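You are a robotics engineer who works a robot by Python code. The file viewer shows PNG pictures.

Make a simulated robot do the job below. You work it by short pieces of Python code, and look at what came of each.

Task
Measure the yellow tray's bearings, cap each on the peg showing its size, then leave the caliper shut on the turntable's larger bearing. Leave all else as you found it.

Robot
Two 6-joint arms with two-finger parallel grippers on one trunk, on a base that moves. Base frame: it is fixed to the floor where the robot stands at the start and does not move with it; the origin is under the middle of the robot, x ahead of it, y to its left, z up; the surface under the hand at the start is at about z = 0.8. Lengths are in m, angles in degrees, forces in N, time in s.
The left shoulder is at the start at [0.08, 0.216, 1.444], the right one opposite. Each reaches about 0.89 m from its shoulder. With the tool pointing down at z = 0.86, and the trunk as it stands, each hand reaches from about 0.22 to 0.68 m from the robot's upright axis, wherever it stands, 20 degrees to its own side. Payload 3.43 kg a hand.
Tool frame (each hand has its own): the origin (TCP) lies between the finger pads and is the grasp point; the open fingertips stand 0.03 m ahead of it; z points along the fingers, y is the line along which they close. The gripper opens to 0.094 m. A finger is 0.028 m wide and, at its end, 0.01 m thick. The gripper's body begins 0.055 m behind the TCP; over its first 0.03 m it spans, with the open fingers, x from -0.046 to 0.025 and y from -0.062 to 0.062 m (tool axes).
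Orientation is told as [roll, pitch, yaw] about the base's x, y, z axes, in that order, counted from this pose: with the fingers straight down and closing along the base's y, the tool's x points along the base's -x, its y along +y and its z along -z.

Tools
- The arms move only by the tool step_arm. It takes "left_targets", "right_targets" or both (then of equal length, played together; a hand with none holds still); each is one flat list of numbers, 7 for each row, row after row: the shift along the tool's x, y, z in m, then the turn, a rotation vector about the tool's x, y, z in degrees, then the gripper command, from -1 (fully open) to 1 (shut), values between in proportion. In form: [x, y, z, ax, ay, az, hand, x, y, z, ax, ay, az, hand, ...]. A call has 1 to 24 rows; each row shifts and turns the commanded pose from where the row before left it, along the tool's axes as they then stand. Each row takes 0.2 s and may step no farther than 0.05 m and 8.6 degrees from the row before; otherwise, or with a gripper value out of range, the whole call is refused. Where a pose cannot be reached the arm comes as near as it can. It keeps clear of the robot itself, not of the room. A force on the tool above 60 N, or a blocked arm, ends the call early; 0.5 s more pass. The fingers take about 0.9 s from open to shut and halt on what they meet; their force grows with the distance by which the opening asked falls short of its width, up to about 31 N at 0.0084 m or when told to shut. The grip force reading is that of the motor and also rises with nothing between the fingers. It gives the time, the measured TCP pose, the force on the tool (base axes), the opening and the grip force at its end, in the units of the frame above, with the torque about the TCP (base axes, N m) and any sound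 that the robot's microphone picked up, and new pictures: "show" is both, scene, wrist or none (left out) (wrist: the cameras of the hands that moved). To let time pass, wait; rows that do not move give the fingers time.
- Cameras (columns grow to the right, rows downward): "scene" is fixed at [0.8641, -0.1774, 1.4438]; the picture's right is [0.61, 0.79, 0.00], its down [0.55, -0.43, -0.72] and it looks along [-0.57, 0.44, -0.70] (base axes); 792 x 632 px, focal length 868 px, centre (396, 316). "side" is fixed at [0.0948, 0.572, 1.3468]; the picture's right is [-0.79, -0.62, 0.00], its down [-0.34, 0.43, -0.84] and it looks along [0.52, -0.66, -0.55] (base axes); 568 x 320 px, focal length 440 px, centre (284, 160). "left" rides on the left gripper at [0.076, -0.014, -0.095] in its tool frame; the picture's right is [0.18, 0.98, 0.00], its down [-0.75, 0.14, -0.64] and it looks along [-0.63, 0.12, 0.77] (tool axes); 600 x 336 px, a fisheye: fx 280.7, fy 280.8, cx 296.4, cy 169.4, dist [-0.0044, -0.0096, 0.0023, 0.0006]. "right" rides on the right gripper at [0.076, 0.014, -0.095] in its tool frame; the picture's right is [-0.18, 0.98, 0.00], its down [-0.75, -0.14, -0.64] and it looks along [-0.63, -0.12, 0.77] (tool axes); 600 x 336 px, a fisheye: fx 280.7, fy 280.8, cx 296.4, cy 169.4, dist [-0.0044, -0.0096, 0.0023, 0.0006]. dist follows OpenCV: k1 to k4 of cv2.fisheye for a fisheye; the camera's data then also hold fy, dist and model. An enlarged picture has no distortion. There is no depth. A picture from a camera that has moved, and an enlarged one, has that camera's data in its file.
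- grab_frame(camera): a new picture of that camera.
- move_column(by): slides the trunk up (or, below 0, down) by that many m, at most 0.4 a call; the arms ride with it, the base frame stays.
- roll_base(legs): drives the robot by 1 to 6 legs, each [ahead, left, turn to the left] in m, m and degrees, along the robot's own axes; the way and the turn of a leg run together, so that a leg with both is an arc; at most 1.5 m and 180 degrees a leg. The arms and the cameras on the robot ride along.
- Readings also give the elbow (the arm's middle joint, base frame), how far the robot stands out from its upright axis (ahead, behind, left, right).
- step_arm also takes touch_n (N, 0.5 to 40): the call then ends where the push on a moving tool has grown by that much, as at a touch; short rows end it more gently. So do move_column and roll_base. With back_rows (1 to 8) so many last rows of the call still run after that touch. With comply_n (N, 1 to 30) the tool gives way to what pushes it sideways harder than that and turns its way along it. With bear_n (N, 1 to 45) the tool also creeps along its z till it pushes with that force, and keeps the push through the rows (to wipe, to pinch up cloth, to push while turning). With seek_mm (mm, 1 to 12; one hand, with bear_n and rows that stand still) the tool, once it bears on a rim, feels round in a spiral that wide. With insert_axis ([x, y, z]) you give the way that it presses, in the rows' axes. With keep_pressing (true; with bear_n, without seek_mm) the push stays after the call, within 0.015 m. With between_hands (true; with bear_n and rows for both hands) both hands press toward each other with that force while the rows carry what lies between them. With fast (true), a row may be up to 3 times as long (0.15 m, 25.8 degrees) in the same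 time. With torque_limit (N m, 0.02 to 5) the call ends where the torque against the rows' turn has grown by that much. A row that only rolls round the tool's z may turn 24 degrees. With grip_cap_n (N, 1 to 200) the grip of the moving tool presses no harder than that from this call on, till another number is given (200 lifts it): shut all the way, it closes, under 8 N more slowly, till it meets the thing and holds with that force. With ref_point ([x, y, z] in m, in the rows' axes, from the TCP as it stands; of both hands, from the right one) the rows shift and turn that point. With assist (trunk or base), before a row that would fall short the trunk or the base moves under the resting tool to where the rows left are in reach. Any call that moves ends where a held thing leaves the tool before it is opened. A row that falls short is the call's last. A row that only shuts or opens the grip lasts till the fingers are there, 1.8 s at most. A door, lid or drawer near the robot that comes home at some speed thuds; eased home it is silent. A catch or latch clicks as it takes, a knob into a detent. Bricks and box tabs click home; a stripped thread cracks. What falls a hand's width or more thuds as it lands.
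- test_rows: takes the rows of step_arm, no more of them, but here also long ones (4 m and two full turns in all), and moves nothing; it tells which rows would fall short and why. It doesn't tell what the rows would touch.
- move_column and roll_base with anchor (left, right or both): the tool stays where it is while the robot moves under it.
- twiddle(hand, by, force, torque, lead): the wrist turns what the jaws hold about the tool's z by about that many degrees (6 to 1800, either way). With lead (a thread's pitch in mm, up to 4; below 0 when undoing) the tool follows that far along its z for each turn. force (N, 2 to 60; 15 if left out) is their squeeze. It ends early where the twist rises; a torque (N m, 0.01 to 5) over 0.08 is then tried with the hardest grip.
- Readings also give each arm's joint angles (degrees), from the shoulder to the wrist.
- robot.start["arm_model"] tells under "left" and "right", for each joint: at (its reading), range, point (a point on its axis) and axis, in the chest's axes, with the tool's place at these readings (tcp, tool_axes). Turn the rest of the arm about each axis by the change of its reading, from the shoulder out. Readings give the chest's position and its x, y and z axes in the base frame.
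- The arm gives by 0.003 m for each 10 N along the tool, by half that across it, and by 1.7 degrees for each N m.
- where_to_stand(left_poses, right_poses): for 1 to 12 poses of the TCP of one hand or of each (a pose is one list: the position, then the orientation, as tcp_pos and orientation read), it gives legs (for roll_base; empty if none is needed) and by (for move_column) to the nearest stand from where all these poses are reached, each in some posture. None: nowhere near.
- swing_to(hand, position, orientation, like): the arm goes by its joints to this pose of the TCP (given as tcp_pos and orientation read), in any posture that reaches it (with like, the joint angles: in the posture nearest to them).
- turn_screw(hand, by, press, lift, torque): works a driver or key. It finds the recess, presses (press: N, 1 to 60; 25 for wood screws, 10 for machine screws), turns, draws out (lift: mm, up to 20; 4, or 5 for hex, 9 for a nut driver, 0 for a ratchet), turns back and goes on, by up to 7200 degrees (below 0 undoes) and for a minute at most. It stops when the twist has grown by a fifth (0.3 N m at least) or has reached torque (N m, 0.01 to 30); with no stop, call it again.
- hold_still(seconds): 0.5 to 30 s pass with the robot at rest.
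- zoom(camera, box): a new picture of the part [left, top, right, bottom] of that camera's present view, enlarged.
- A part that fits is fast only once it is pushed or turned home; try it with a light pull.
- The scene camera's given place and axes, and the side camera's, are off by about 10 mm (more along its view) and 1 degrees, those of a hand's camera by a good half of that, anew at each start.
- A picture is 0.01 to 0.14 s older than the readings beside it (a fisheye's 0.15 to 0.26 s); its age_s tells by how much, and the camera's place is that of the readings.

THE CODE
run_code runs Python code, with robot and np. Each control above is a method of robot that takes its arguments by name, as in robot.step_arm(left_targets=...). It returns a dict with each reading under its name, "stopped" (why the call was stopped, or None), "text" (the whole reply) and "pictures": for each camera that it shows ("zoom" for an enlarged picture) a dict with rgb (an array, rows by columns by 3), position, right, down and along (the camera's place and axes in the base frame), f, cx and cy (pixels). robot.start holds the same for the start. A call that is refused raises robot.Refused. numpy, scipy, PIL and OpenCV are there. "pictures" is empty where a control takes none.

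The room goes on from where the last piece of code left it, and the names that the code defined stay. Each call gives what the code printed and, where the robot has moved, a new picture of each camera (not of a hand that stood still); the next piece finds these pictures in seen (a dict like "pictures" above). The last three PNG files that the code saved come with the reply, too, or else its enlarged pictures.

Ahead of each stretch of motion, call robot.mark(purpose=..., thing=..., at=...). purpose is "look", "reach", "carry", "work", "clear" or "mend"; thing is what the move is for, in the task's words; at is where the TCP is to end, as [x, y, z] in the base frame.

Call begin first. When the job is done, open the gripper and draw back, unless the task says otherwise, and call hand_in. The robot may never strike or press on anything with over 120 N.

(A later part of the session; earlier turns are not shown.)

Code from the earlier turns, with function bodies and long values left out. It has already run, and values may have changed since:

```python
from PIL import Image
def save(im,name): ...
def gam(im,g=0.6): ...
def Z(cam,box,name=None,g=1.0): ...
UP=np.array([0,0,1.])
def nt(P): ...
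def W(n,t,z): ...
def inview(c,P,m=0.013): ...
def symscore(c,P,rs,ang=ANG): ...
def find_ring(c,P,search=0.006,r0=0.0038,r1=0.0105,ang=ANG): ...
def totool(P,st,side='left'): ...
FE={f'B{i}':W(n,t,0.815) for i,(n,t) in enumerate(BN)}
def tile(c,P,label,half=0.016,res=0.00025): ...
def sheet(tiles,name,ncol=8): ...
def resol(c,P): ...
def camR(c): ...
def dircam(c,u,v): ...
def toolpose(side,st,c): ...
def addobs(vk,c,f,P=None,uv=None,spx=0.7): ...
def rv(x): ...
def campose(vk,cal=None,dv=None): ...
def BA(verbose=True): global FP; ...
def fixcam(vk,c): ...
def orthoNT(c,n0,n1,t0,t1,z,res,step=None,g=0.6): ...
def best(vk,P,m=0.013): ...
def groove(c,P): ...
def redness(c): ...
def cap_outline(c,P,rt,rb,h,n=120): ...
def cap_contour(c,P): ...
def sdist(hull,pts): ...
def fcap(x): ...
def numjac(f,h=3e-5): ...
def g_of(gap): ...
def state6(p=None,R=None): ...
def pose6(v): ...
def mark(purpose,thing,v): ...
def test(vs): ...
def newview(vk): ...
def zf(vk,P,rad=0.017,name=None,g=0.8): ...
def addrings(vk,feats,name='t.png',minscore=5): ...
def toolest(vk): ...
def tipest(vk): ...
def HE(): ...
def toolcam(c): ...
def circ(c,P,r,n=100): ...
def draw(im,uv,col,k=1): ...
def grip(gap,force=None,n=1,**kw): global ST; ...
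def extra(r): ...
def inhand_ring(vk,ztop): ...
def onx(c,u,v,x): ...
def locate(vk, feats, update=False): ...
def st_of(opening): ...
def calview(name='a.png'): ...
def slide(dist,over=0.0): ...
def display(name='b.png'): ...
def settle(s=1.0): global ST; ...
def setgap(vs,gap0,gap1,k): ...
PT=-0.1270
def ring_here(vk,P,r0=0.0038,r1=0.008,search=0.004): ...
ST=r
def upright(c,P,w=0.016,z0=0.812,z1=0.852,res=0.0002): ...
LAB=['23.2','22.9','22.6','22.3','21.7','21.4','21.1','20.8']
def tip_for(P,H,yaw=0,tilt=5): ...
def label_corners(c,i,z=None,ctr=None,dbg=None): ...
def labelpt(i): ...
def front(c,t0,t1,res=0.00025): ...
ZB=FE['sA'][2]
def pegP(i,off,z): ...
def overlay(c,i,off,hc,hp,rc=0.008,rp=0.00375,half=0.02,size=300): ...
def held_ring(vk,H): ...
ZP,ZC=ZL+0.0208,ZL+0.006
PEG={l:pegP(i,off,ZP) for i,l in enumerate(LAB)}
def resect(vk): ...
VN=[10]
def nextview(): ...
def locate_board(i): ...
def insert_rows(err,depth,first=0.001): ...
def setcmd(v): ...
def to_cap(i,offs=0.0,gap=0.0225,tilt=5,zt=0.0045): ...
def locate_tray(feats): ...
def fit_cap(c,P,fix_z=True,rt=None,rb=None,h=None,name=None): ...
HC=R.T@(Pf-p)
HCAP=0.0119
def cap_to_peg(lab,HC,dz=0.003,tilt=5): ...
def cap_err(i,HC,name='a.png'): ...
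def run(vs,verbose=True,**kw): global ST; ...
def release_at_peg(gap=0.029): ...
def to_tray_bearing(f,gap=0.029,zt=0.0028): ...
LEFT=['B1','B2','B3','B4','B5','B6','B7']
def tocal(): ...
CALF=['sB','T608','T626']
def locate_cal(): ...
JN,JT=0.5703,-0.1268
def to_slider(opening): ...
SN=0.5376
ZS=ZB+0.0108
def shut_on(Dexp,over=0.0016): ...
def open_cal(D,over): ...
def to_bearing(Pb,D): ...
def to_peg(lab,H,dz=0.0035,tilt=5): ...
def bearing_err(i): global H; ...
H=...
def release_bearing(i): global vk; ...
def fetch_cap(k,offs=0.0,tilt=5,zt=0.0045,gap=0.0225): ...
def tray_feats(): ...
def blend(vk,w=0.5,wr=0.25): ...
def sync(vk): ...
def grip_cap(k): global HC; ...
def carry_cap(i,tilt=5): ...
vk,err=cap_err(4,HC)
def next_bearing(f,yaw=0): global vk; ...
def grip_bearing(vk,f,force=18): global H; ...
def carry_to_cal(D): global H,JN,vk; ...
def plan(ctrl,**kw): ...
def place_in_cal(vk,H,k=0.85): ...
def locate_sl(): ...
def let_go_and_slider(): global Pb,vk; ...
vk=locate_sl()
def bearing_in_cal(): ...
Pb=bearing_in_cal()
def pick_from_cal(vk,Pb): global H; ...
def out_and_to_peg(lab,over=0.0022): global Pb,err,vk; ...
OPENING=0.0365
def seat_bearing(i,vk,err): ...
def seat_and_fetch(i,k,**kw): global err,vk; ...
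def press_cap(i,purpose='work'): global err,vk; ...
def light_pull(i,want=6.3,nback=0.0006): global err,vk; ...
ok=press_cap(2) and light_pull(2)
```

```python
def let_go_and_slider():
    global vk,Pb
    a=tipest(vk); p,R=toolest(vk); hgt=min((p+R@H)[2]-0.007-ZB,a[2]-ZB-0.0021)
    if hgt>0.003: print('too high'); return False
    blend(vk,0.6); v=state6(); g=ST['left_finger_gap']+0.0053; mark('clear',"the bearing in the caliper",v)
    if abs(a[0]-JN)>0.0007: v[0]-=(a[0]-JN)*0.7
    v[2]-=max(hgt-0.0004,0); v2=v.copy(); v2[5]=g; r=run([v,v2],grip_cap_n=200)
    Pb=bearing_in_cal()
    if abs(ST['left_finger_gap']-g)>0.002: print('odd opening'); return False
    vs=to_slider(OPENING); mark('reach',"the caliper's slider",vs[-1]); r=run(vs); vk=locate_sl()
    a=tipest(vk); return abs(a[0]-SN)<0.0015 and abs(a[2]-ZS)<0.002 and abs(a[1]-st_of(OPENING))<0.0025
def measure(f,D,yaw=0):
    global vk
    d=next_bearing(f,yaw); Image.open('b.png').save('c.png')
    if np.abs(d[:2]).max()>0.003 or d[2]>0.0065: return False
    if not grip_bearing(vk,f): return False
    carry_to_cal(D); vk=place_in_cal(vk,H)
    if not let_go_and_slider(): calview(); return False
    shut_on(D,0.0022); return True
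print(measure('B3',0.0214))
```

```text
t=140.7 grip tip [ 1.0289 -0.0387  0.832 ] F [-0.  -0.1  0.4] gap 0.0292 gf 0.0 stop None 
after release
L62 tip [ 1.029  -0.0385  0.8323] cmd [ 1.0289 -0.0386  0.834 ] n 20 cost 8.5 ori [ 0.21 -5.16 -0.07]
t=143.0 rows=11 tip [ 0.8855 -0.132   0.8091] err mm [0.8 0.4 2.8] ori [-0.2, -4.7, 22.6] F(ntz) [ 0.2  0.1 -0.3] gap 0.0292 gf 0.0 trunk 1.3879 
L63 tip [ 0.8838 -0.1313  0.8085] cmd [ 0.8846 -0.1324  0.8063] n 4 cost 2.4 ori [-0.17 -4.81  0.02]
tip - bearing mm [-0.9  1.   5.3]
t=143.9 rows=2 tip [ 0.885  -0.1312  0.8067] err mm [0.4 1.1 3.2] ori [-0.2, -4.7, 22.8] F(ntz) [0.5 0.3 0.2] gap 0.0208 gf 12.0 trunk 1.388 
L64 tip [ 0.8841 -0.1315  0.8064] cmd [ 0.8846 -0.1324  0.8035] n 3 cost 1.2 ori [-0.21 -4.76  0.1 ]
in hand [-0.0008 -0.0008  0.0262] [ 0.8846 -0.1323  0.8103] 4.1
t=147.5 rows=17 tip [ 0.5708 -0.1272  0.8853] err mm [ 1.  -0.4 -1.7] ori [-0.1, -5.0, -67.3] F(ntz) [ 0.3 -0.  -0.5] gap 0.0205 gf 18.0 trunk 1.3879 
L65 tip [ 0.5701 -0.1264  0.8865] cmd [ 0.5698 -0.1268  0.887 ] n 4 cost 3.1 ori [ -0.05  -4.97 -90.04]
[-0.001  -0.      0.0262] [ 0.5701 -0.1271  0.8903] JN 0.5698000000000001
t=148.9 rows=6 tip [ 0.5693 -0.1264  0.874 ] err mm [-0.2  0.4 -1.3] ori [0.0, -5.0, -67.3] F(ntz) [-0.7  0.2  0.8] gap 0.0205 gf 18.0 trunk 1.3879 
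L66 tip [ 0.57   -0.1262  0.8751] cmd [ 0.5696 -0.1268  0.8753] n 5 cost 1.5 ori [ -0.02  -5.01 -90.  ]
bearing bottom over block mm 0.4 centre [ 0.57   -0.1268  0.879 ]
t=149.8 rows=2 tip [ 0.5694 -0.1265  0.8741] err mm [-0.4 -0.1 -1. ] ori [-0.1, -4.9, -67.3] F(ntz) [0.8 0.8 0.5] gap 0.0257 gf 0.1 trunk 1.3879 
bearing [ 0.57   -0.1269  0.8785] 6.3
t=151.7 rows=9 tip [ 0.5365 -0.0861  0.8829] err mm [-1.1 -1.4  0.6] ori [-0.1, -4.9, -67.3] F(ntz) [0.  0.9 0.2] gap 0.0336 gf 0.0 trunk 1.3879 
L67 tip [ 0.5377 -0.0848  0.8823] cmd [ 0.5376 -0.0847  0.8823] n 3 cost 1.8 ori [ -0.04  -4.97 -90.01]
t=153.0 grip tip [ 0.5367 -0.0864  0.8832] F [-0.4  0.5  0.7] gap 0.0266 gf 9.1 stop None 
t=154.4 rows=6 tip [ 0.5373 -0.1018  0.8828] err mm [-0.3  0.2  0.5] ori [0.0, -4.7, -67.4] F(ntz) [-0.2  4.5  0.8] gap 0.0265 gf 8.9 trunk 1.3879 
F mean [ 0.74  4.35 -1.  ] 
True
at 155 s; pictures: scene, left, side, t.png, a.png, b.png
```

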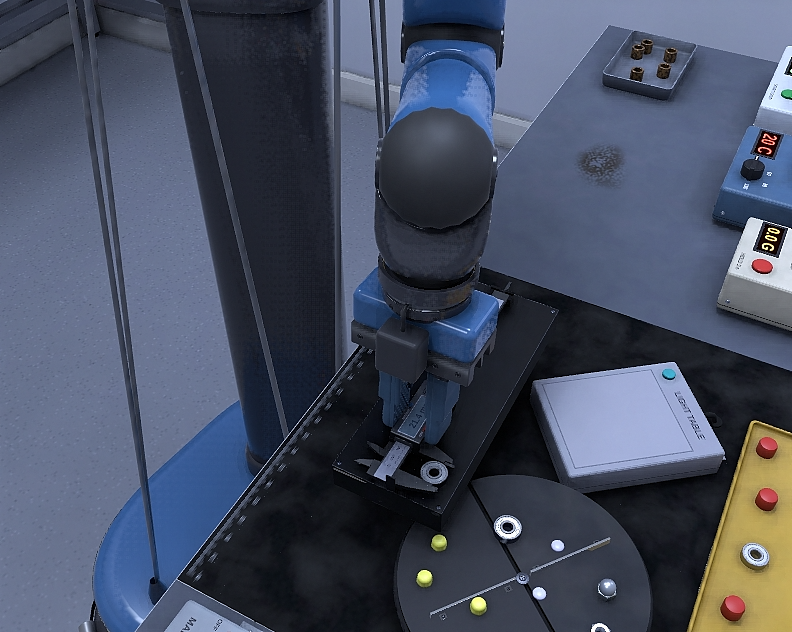

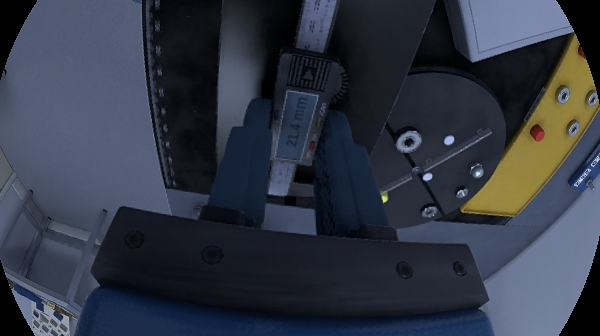

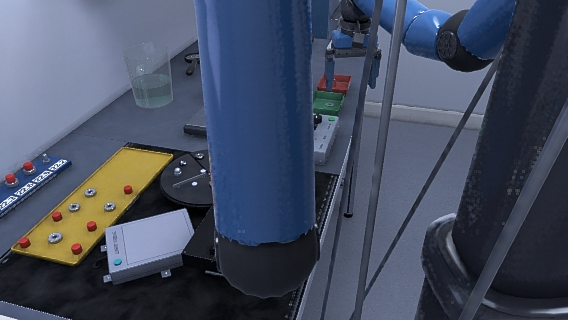

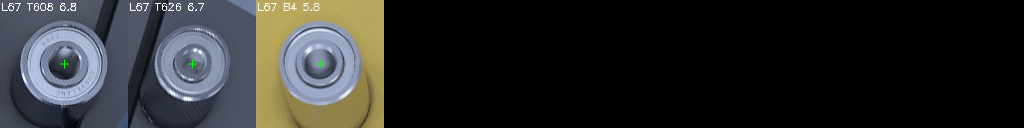

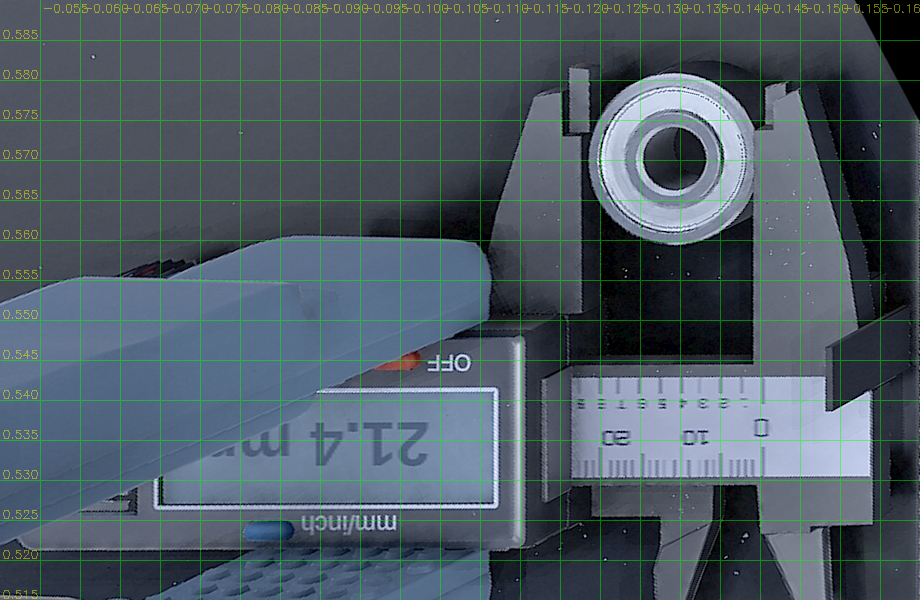

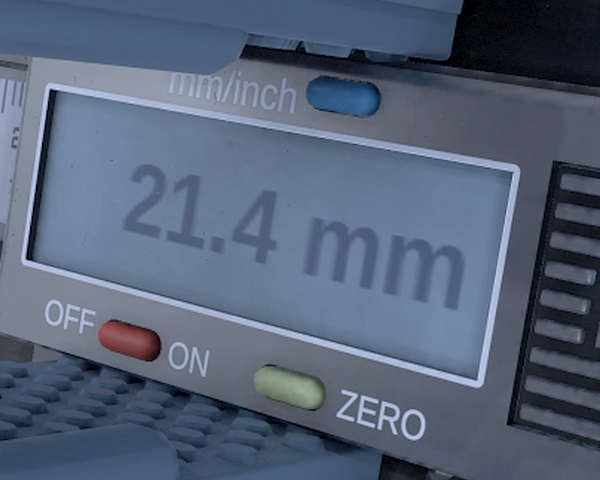

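```python
print(out_and_to_peg('21.4'))
```

```text
t=156.3 rows=4 tip [ 0.5368 -0.0852  0.8827] err mm [-0.8 -1.6  0.4] ori [-0.1, -5.0, -67.3] F(ntz) [-1.6 -0.3  0.7] gap 0.0265 gf 9.1 trunk 1.3876 
t=156.9 grip tip [ 0.5378 -0.0834  0.8823] F [ 0.1  0.7 -0.5] gap 0.0316 gf 0.0 stop None 
bearing [ 0.5699 -0.1329  0.8785] 9.8
t=158.9 rows=9 tip [ 0.571  -0.1263  0.8855] err mm [0.7 0.7 0.5] ori [-0.1, -5.0, -67.3] F(ntz) [-0.2  0.2  0.4] gap 0.0253 gf 0.0 trunk 1.3876 
L68 tip [ 0.5705 -0.1266  0.8864] cmd [ 0.5702 -0.127   0.885 ] n 5 cost 2.0 ori [ -0.09  -5.03 -89.98]
t=160.6 rows=5 tip [ 0.5717 -0.1278  0.8725] err mm [ 1.8 -0.5 -0.1] ori [-0.1, -5.0, -67.3] F(ntz) [0.1 0.6 0.9] gap 0.0253 gf 0.0 trunk 1.3876 stopped in row 5 (left hand): the force on the tool changed by as much as was asked; the commanded pose now lies on the row's line, as far along as the tool got
L69 tip [ 0.5708 -0.1273  0.8736] cmd [ 0.5699 -0.1273  0.8726] n 5 cost 2.3 ori [ -0.08  -4.97 -90.02]
t=161.5 grip tip [ 0.5719 -0.1278  0.8725] F [-0.4 -0.1  0.7] gap 0.0205 gf 17.6 stop None 
L70 tip [ 0.5709 -0.1274  0.8736] cmd [ 0.5699 -0.1273  0.8726] n 5 cost 2.4 ori [ -0.07  -4.9  -90.  ]
in hand [-0.0059 -0.0001  0.0256] [ 0.5708 -0.1328  0.8785] 3.9
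t=165.2 rows=18 tip [1.0295 0.0972 0.8379] err mm [-0.7  0.4 -2.1] ori [-0.1, -5.2, 22.8] F(ntz) [ 0.3 -0.6 -0.1] gap 0.0205 gf 17.2 trunk 1.3876 
L71 tip [1.0288 0.0969 0.8381] cmd [1.0301 0.0968 0.84  ] n 20 cost 4.5 ori [-0.04 -5.23  0.03]
bearing bottom - pin top mm [-1.36  0.13  1.64] [-0.0059 -0.0001  0.0256] 3.9
True
at 165 s; pictures: scene, left, side, c.png, t.png, a.png
```

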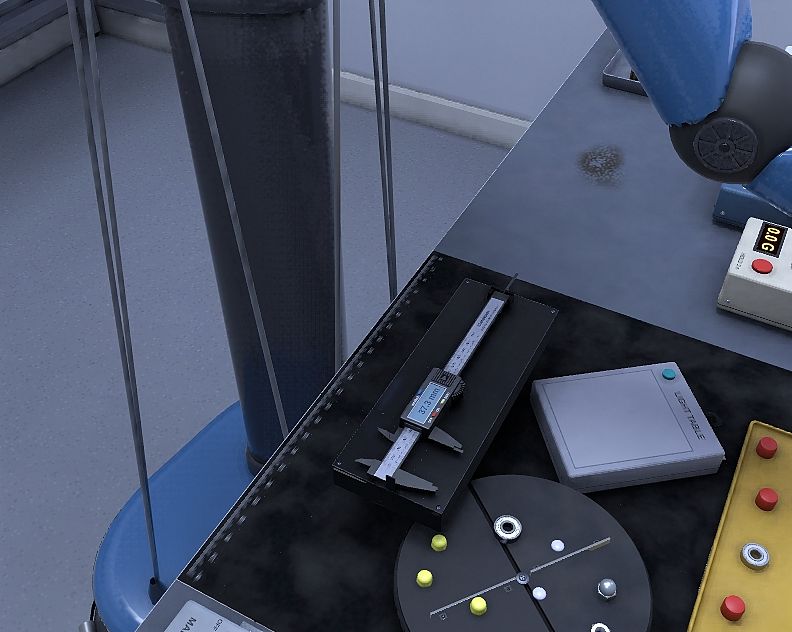

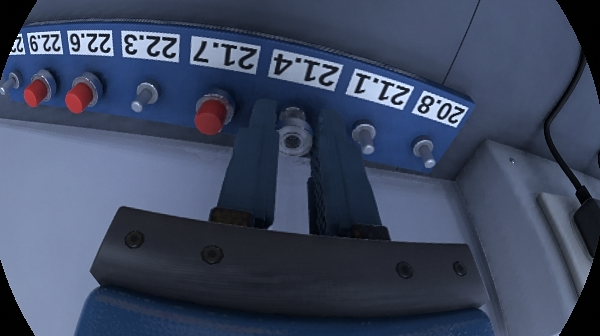

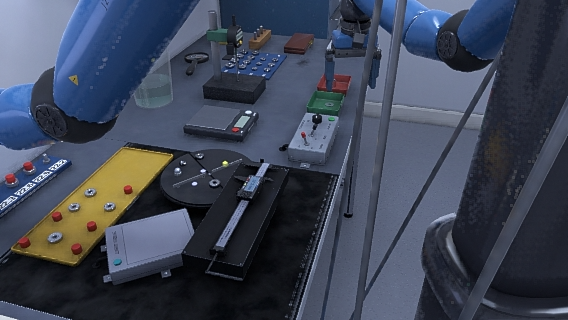

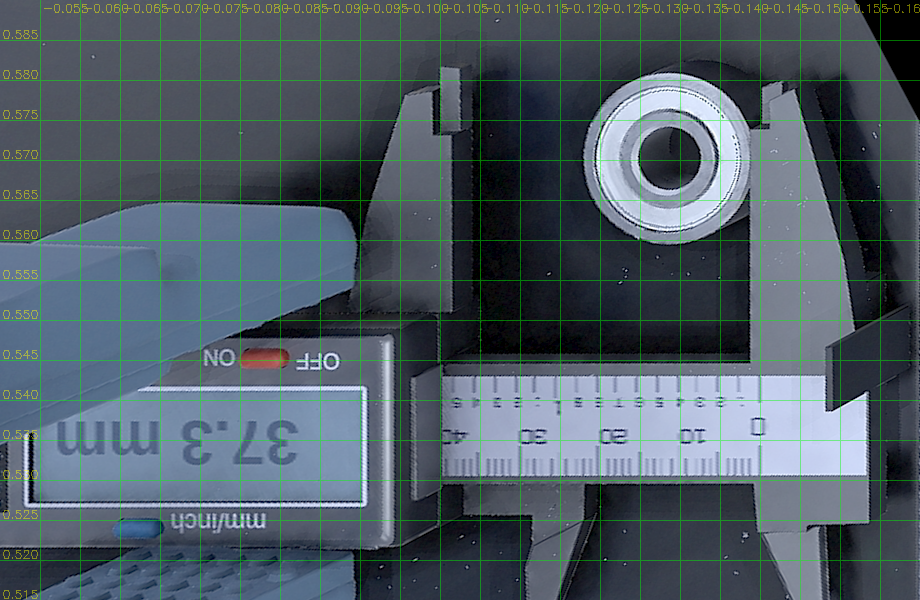

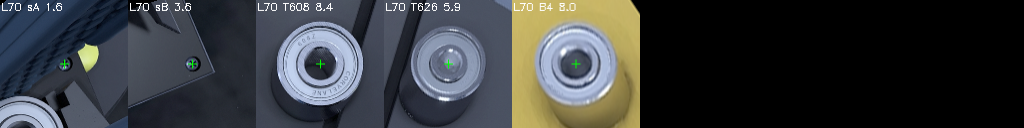

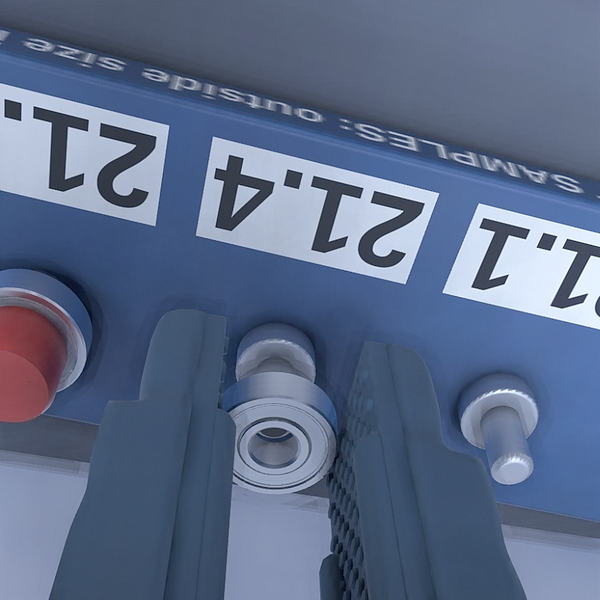

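```python
OPENING=0.0373
RIM={}
_gc=grip_cap
def grip_cap(k):
    ok=_gc(k); vk_=f'L{VN[0]}'
    RIM[k]=[zf(vk_,W(0.895,0.09,0.81),0.035),zf(vk_,W(0.795,0.085,0.81),0.035)]
    return ok
print(seat_and_fetch(5,3,offs=0.003))
```

```text
t=166.1 rows=4 tip [1.0323 0.0961 0.8383] err mm [ 0.9 -0.5 -1.6] ori [-0.2, -5.2, 22.7] F(ntz) [0.4 0.  0. ] gap 0.0205 gf 17.4 trunk 1.3876 
L72 tip [1.0307 0.0964 0.8391] cmd [1.0314 0.0967 0.84  ] n 20 cost 7.7 ori [-0.09 -5.21 -0.06]
bearing bottom - pin top mm [ 0.55 -0.37  2.65] [-0.0059 -0.0001  0.0256] 4.0
t=168.1 rows=9 tip [1.0314 0.0975 0.8216] err mm [ 0.5  0.6 -0.6] ori [-0.2, -5.1, 22.7] F(ntz) [-0.7 -0.4  0.2] gap 0.0205 gf 17.6 trunk 1.3876 
L73 tip [1.0302 0.0968 0.8237] cmd [1.0309 0.097  0.8222] n 20 cost 15.1 ori [-0.07 -5.21 -0.05]
bearing bottom - pin top mm [ -0.04   0.17 -12.76] [-0.0058 -0.      0.0256] 3.0
left to the collar mm 2.0
t=168.9 grip tip [1.0317 0.0967 0.8221] F [ 0.8 -0.2 -0.3] gap 0.0288 gf 0.1 stop None 
L74 tip [1.0306 0.0966 0.8225] cmd [1.0309 0.097  0.8222] n 20 cost 12.4 ori [-0.05 -5.12 -0.06]
t=171.4 rows=12 tip [0.8062 0.0187 0.8083] err mm [0.4 0.5 0.5] ori [-0.2, -5.1, 22.7] F(ntz) [ 0.7 -0.5  0.7] gap 0.0227 gf 0.0 trunk 1.3876 
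L75 tip [0.8063 0.0183 0.8078] cmd [0.8058 0.0182 0.8078] n 2 cost 0.4 ori [-0.19 -5.14 -0.04]
tip - cap mm [-2.5  0.1  4.5]
t=172.2 grip tip [0.8061 0.0185 0.808 ] F [0.5 1.1 0.4] gap 0.0152 gf 31.2 stop None 
L76 tip [0.806  0.018  0.8079] cmd [0.8058 0.0182 0.8078] n 2 cost 1.1 ori [-0.19 -5.15 -0.04]
cap [0.8088 0.0179 0.8152] 0.06 60 in hand [-0.0034 -0.0002  0.0229]
t=174.7 rows=12 tip [1.0338 0.0977 0.8416] err mm [ 1.   0.9 -0.3] ori [0.1, -5.1, 22.7] F(ntz) [ 0.   0.3 -0.2] gap 0.0152 gf 30.8 trunk 1.3876 
L77 tip [1.0335 0.0974 0.8427] cmd [1.0328 0.0968 0.8419] n 20 cost 10.0 ori [ 0.3  -5.08 -0.1 ]
cap bottom - pin top mm [0.69 0.52 3.81] slip seen mm [0.09 0.08 0.  ] -0.03 60
True
at 175 s; pictures: scene, left, side, t.png, b.png, a.png
```

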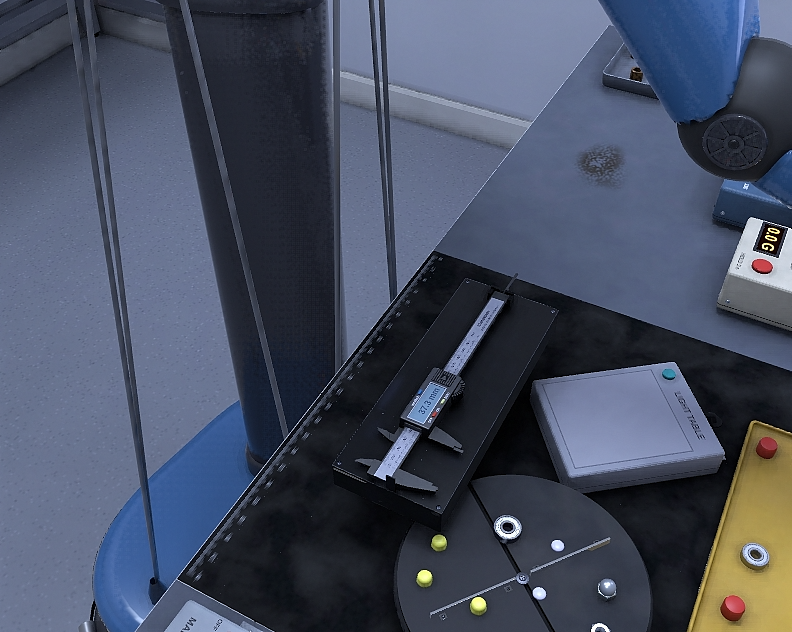

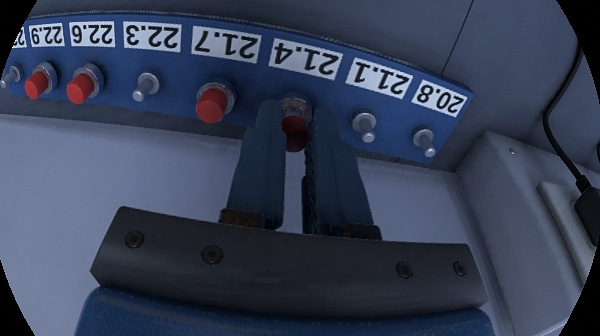

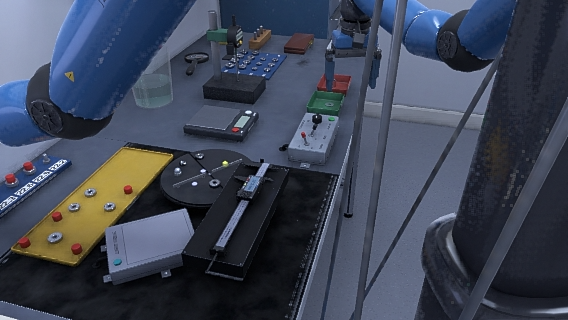

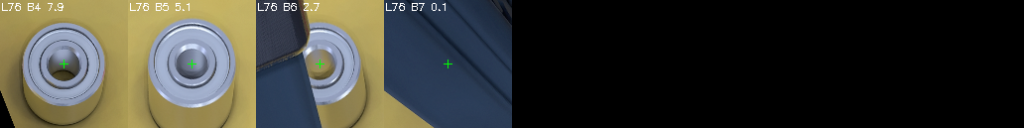

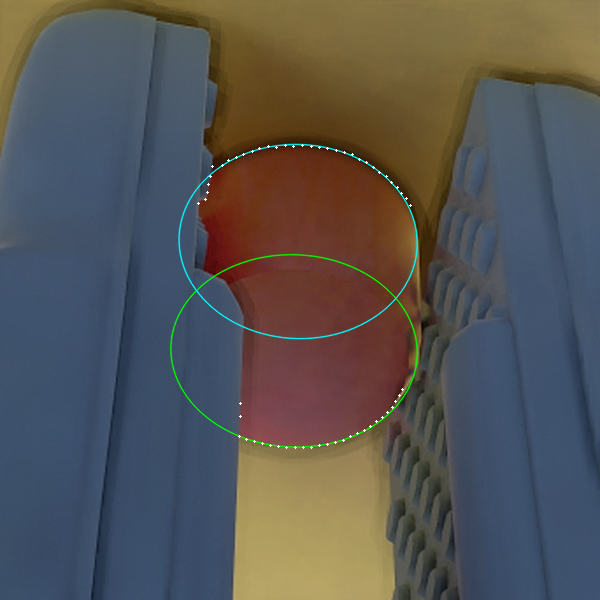

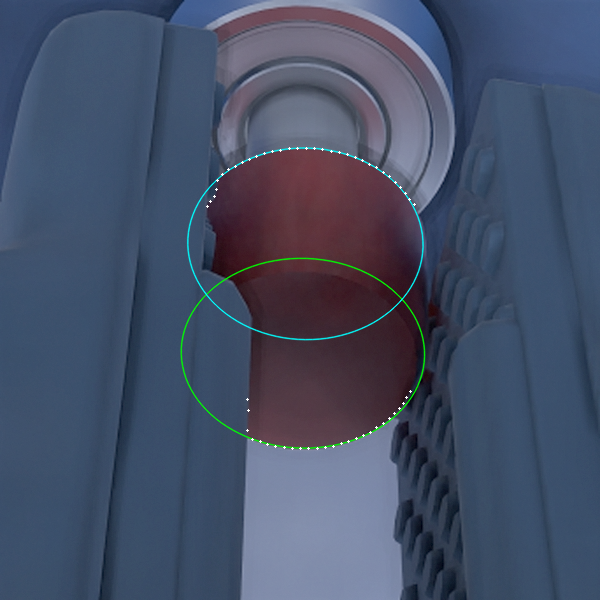

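```python
ok=press_cap(5) and light_pull(5,5.9); print(ok)
save(gam(RIM[3][0]['rgb'],0.8),'b.png'); save(gam(RIM[3][1]['rgb'],0.8),'c.png')
```

```text
t=176.0 rows=5 tip [1.0332 0.0968 0.8318] err mm [ 1.   0.4 -0.3] ori [0.1, -5.1, 22.7] F(ntz) [-0.6 -0.2 -0.2] gap 0.0152 gf 31.3 trunk 1.3877 
L78 tip [1.0327 0.0966 0.8347] cmd [1.0322 0.0964 0.8321] n 18 cost 19.2 ori [ 0.27 -5.02 -0.1 ]
cap bottom - pin top mm [-0.12 -0.23 -4.24] slip seen mm [0.1  0.07 0.  ] 0.01 59
t=177.7 rows=8 tip [1.0323 0.0977 0.8304] err mm [0.8 1.1 9.8] ori [0.3, -5.6, 22.8] F(ntz) [-2.7  1.7 17.3] gap 0.0152 gf 31.0 trunk 1.3899 heard: snap
L79 tip [1.0324 0.0968 0.8318] cmd [1.0315 0.0966 0.8206] n 20 cost 9.5 ori [ 0.37 -5.63 -0.01]
cap bottom - pin top mm [-0.45 -0.09 -7.09] slip seen mm [0.11 0.04 0.  ] 0.01 57
t=179.0 rows=6 tip [1.0325 0.0977 0.8304] err mm [ 0.3  1.1 -1.4] ori [0.1, -5.4, 22.6] F(ntz) [ 2.9 -2.3  1.5] gap 0.0152 gf 30.7 trunk 1.3894 
t=180.1 rows=5 tip [1.0324 0.0976 0.8305] err mm [-0.2  1.5 -3.1] ori [0.3, -5.1, 22.7] F(ntz) [ 2.6  1.6 -2.8] gap 0.0152 gf 31.2 trunk 1.39 
t=181.2 rows=5 tip [1.0319 0.0977 0.8305] err mm [-1.   1.3 -4.2] ori [0.3, -4.9, 22.7] F(ntz) [ 0.6  2.5 -5.2] gap 0.0152 gf 30.9 trunk 1.39 
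L80 tip [1.0325 0.0968 0.8318] cmd [1.0329 0.0964 0.8347] n 20 cost 11.9 ori [ 0.44 -4.92 -0.15]
cap bottom - pin top mm [-0.29 -0.09 -7.15] slip seen mm [0.03 0.06 0.  ] -0.0 57
True
at 181 s; pictures: scene, left, side, a.png, b.png, c.png
```

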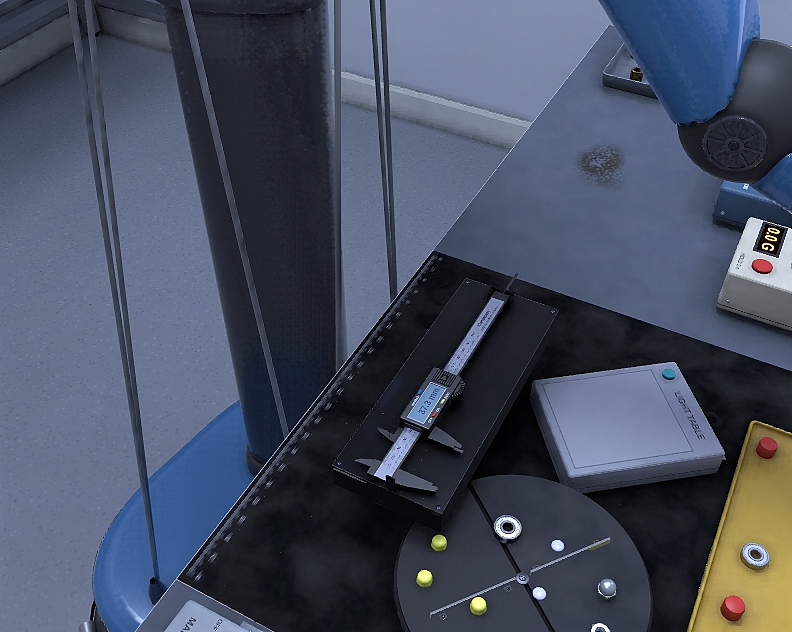

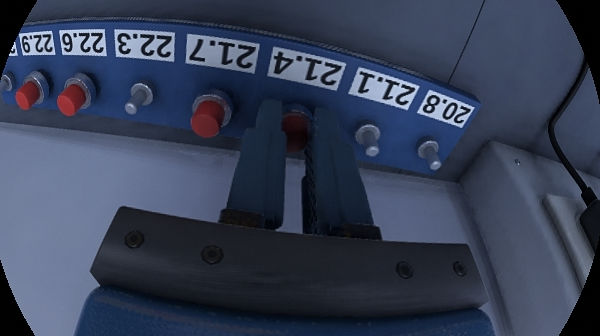

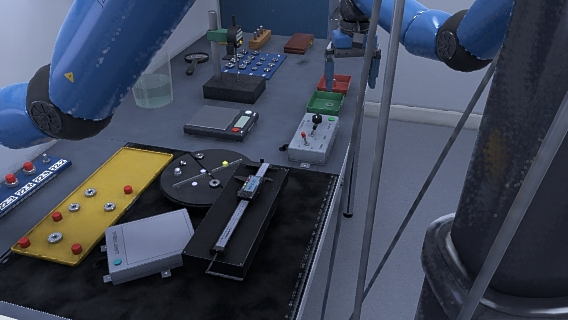

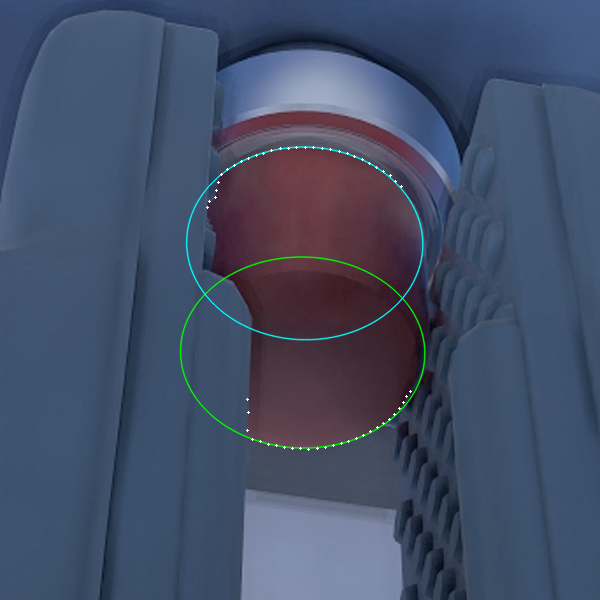

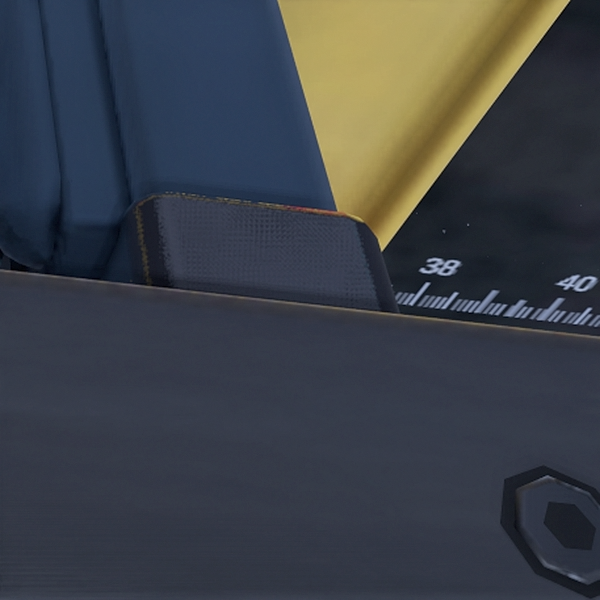

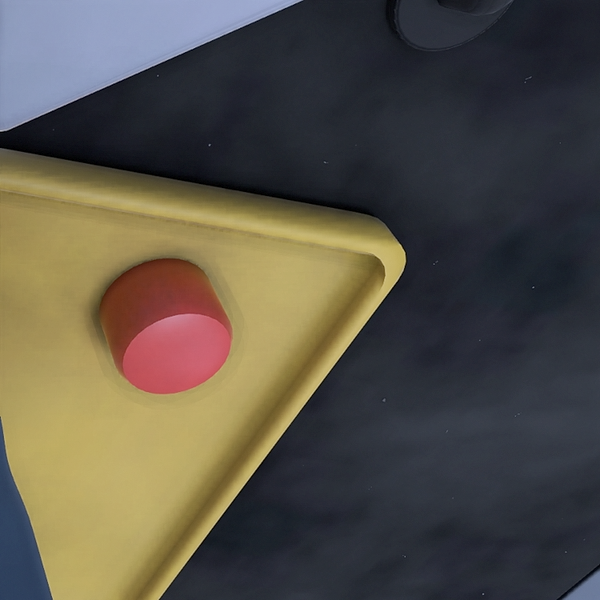

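```python
zr=0.8085
cS=fixcam('SC0',Z('scene',[690,400,792,481])); cD=fixcam('SD1',Z('side',[45,232,115,272])); cD2=fixcam('SD1',Z('side',[0,222,70,262]))
ims=[orthoNT(c,0.77,0.815,0.06,0.115,zr,0.000125,0.005,0.9) for c in (RIM[3][1],cS,cD)]+[orthoNT(cD2,0.875,0.92,0.06,0.115,zr,0.000125,0.005,0.9)]
ims=[im[:360,:440] for im in ims]; sheet(ims,'a.png',2)
```

```text
at 181 s; pictures: a.png
```

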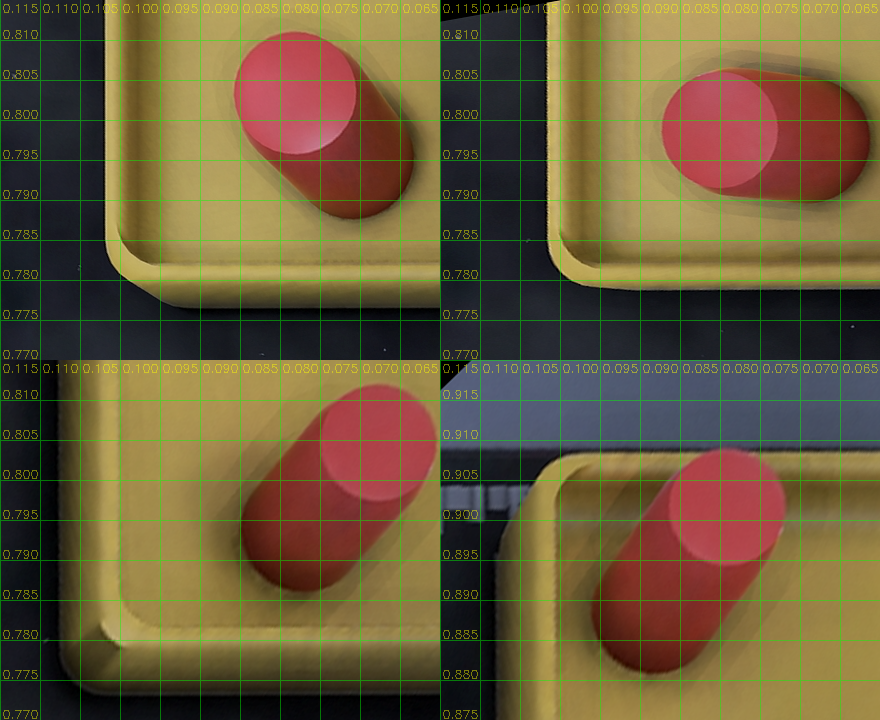

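```python
print(measure('B4',0.0211))
```

```text
t=183.2 grip tip [1.0326 0.0958 0.83  ] F [ 0.2 -0.3 -0.3] gap 0.0288 gf 0.1 stop None 
after release
L81 tip [1.0331 0.0965 0.8316] cmd [1.0329 0.0964 0.8347] n 20 cost 16.5 ori [ 0.4  -5.   -0.17]
t=185.9 rows=13 tip [ 0.8106 -0.0402  0.8074] err mm [-0.9 -1.   1.1] ori [0.1, -4.8, 22.9] F(ntz) [ 0.2  0.8 -0.1] gap 0.0288 gf 0.1 trunk 1.3899 
L82 tip [ 0.81   -0.0396  0.8072] cmd [ 0.8115 -0.0392  0.8063] n 2 cost 1.3 ori [ 0.13 -4.79  0.15]
tip - bearing mm [-1.5 -0.4  3.9]
t=187.0 rows=2 tip [ 0.81   -0.0403  0.8062] err mm [-1.5 -1.1  1.3] ori [0.1, -4.8, 22.9] F(ntz) [-0.5  0.4  0.5] gap 0.0203 gf 17.6 trunk 1.39 
L83 tip [ 0.8108 -0.0403  0.807 ] cmd [ 0.8115 -0.0392  0.8049] n 1 cost 0.1 ori [ 0.09 -4.86  0.13]
in hand [-0.0012 -0.0001  0.0268] [ 0.8117 -0.0404  0.8103] 4.6
t=191.3 rows=17 tip [ 0.5734 -0.1279  0.8886] err mm [ 3.8 -1.1  1.6] ori [0.1, -5.1, -67.3] F(ntz) [ 0.3 -0.8 -0.1] gap 0.0203 gf 17.8 trunk 1.3899 
L84 tip [ 0.5725 -0.1269  0.8895] cmd [ 0.5696 -0.1268  0.887 ] n 4 cost 3.0 ori [  0.14  -5.08 -89.98]
[-0.0012 -0.0001  0.0268] [ 0.5724 -0.1278  0.8928] JN 0.56965
t=192.6 rows=6 tip [ 0.5702 -0.1279  0.8747] err mm [ 3.  -1.4  1.9] ori [0.1, -5.1, -67.3] F(ntz) [-0.3 -0.5 -0.2] gap 0.0203 gf 17.7 trunk 1.39 
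L85 tip [ 0.5695 -0.1274  0.875 ] cmd [ 0.5672 -0.1265  0.8728] n 3 cost 0.8 ori [  0.15  -5.12 -90.  ]
bearing bottom over block mm -0.2 centre [ 0.5694 -0.1283  0.8784]
t=193.5 rows=2 tip [ 0.5693 -0.1264  0.8731] err mm [ 0.7  0.6 -1. ] ori [0.1, -5.3, -67.3] F(ntz) [-0.  -0.1 -0.6] gap 0.0254 gf 0.2 trunk 1.3899 
bearing [ 0.5693 -0.1281  0.8785] 6.2
t=195.4 rows=9 tip [ 0.538  -0.0845  0.8818] err mm [ 0.4 -0.6 -0.5] ori [0.2, -5.1, -67.3] F(ntz) [-0.1  0.1  0.5] gap 0.0344 gf 0.0 trunk 1.3899 
L86 tip [ 0.5383 -0.0838  0.8822] cmd [ 0.5376 -0.0839  0.8823] n 3 cost 1.4 ori [  0.23  -5.15 -89.98]
t=196.8 grip tip [ 0.5376 -0.0848  0.8813] F [-0.7  0.3  1.2] gap 0.0261 gf 8.2 stop None 
t=198.5 rows=7 tip [ 0.5378 -0.1008  0.8821] err mm [ 0.2  1.5 -0.2] ori [0.0, -4.9, -67.1] F(ntz) [1.3 5.1 1. ] gap 0.0261 gf 7.9 trunk 1.3887 
F mean [-0.2   4.96  0.9 ] 
True
at 199 s; pictures: scene, left, side, t.png, a.png, b.png
```

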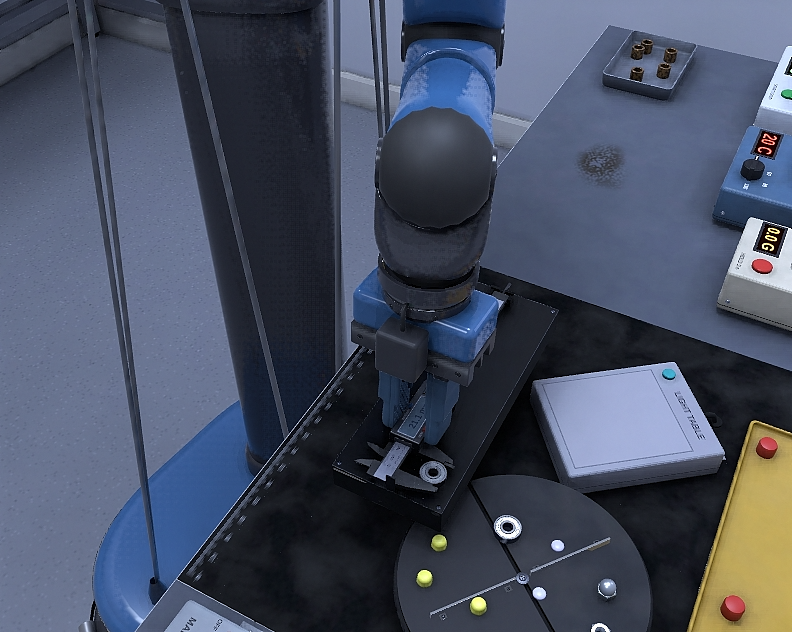

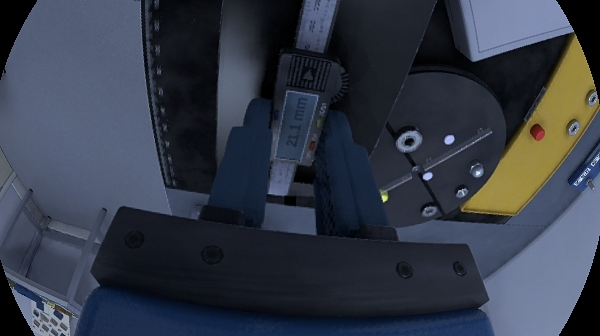

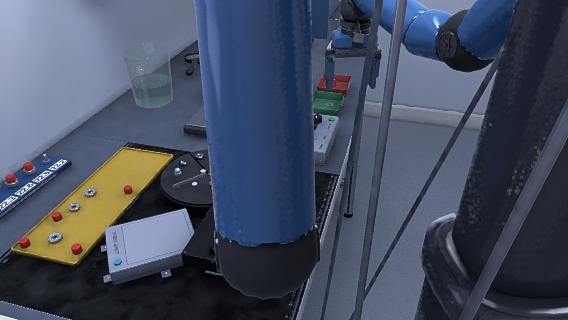

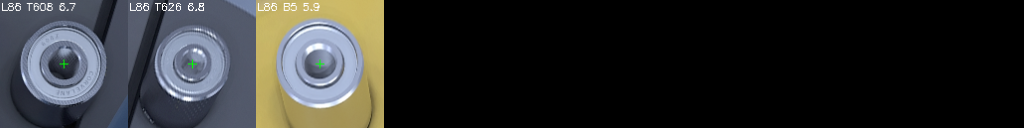

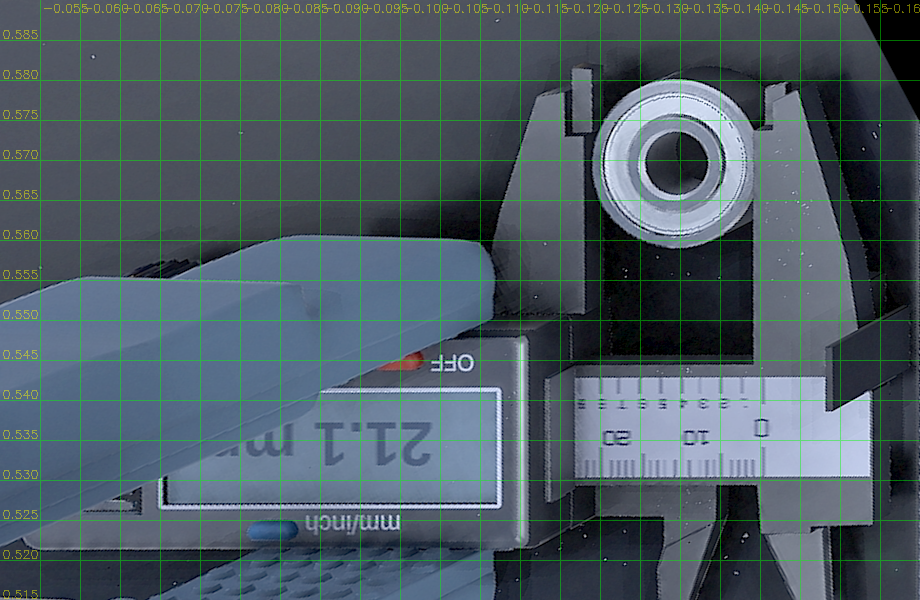

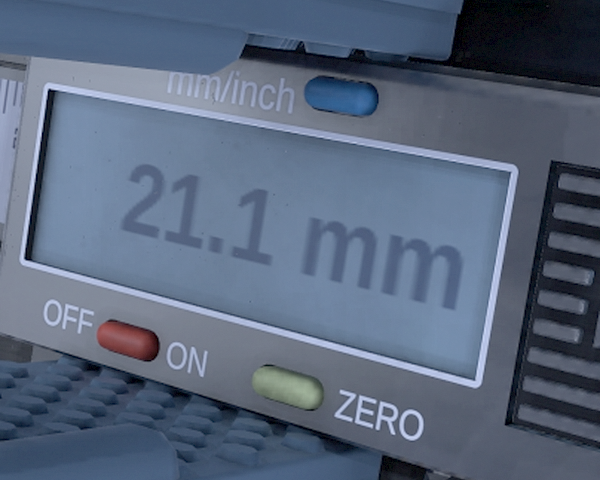

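```python
def locate_cal():
    vk=nextview(); addrings(vk,['sA']+CALF+[f for f in LEFT if f in('B5',)][:1]); resect(vk); return vk
print(out_and_to_peg('21.1'))
```

```text
t=200.3 rows=4 tip [ 0.5376 -0.0858  0.8821] err mm [ 0.  -2.2 -0.2] ori [-0.1, -5.2, -67.3] F(ntz) [-0.1  0.   0.5] gap 0.0261 gf 8.8 trunk 1.3881 
t=200.9 grip tip [ 0.5385 -0.0833  0.8818] F [ 0.3  0.2 -0.2] gap 0.0313 gf 0.1 stop None 
bearing [ 0.5694 -0.1331  0.8785] 9.7
t=202.8 rows=9 tip [ 0.5701 -0.1266  0.8847] err mm [ 0.5  0.4 -0.3] ori [0.0, -5.2, -67.3] F(ntz) [ 0.5 -0.2  0.1] gap 0.0252 gf 0.0 trunk 1.3881 
L87 tip [ 0.57   -0.1264  0.8845] cmd [ 0.5697 -0.127   0.885 ] n 5 cost 1.6 ori [  0.01  -5.16 -90.  ]
t=204.0 rows=5 tip [ 0.5699 -0.1283  0.8735] err mm [ 0.6 -0.8 -1. ] ori [0.0, -5.2, -67.3] F(ntz) [0.2 0.9 0.5] gap 0.0252 gf 0.1 trunk 1.3881 
L88 tip [ 0.5696 -0.1278  0.8742] cmd [ 0.5693 -0.1275  0.8745] n 5 cost 2.7 ori [  0.02  -5.22 -90.  ]
t=205.2 grip tip [ 0.5696 -0.1277  0.8736] F [-0.7 -0.2 -0.5] gap 0.0201 gf 17.4 stop None 
L89 tip [ 0.5692 -0.1272  0.8743] cmd [ 0.5693 -0.1275  0.8745] n 4 cost 2.9 ori [  0.02  -5.21 -90.  ]
in hand [-0.0066  0.      0.0264] [ 0.5692 -0.1334  0.8785] 3.7
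t=208.9 rows=18 tip [1.0331 0.1419 0.8394] err mm [ 1.3  0.1 -1.3] ori [0.1, -5.2, 22.7] F(ntz) [ 0.3  0.3 -0.5] gap 0.0201 gf 17.3 trunk 1.3881 
L90 tip [1.0317 0.1416 0.841 ] cmd [1.0318 0.1418 0.8407] n 16 cost 14.7 ori [ 0.19 -5.18 -0.11]
bearing bottom - pin top mm [ 0.25 -0.19  3.74] [-0.0069  0.      0.0264] 3.9
True
at 209 s; pictures: scene, left, side, c.png, t.png, a.png
```

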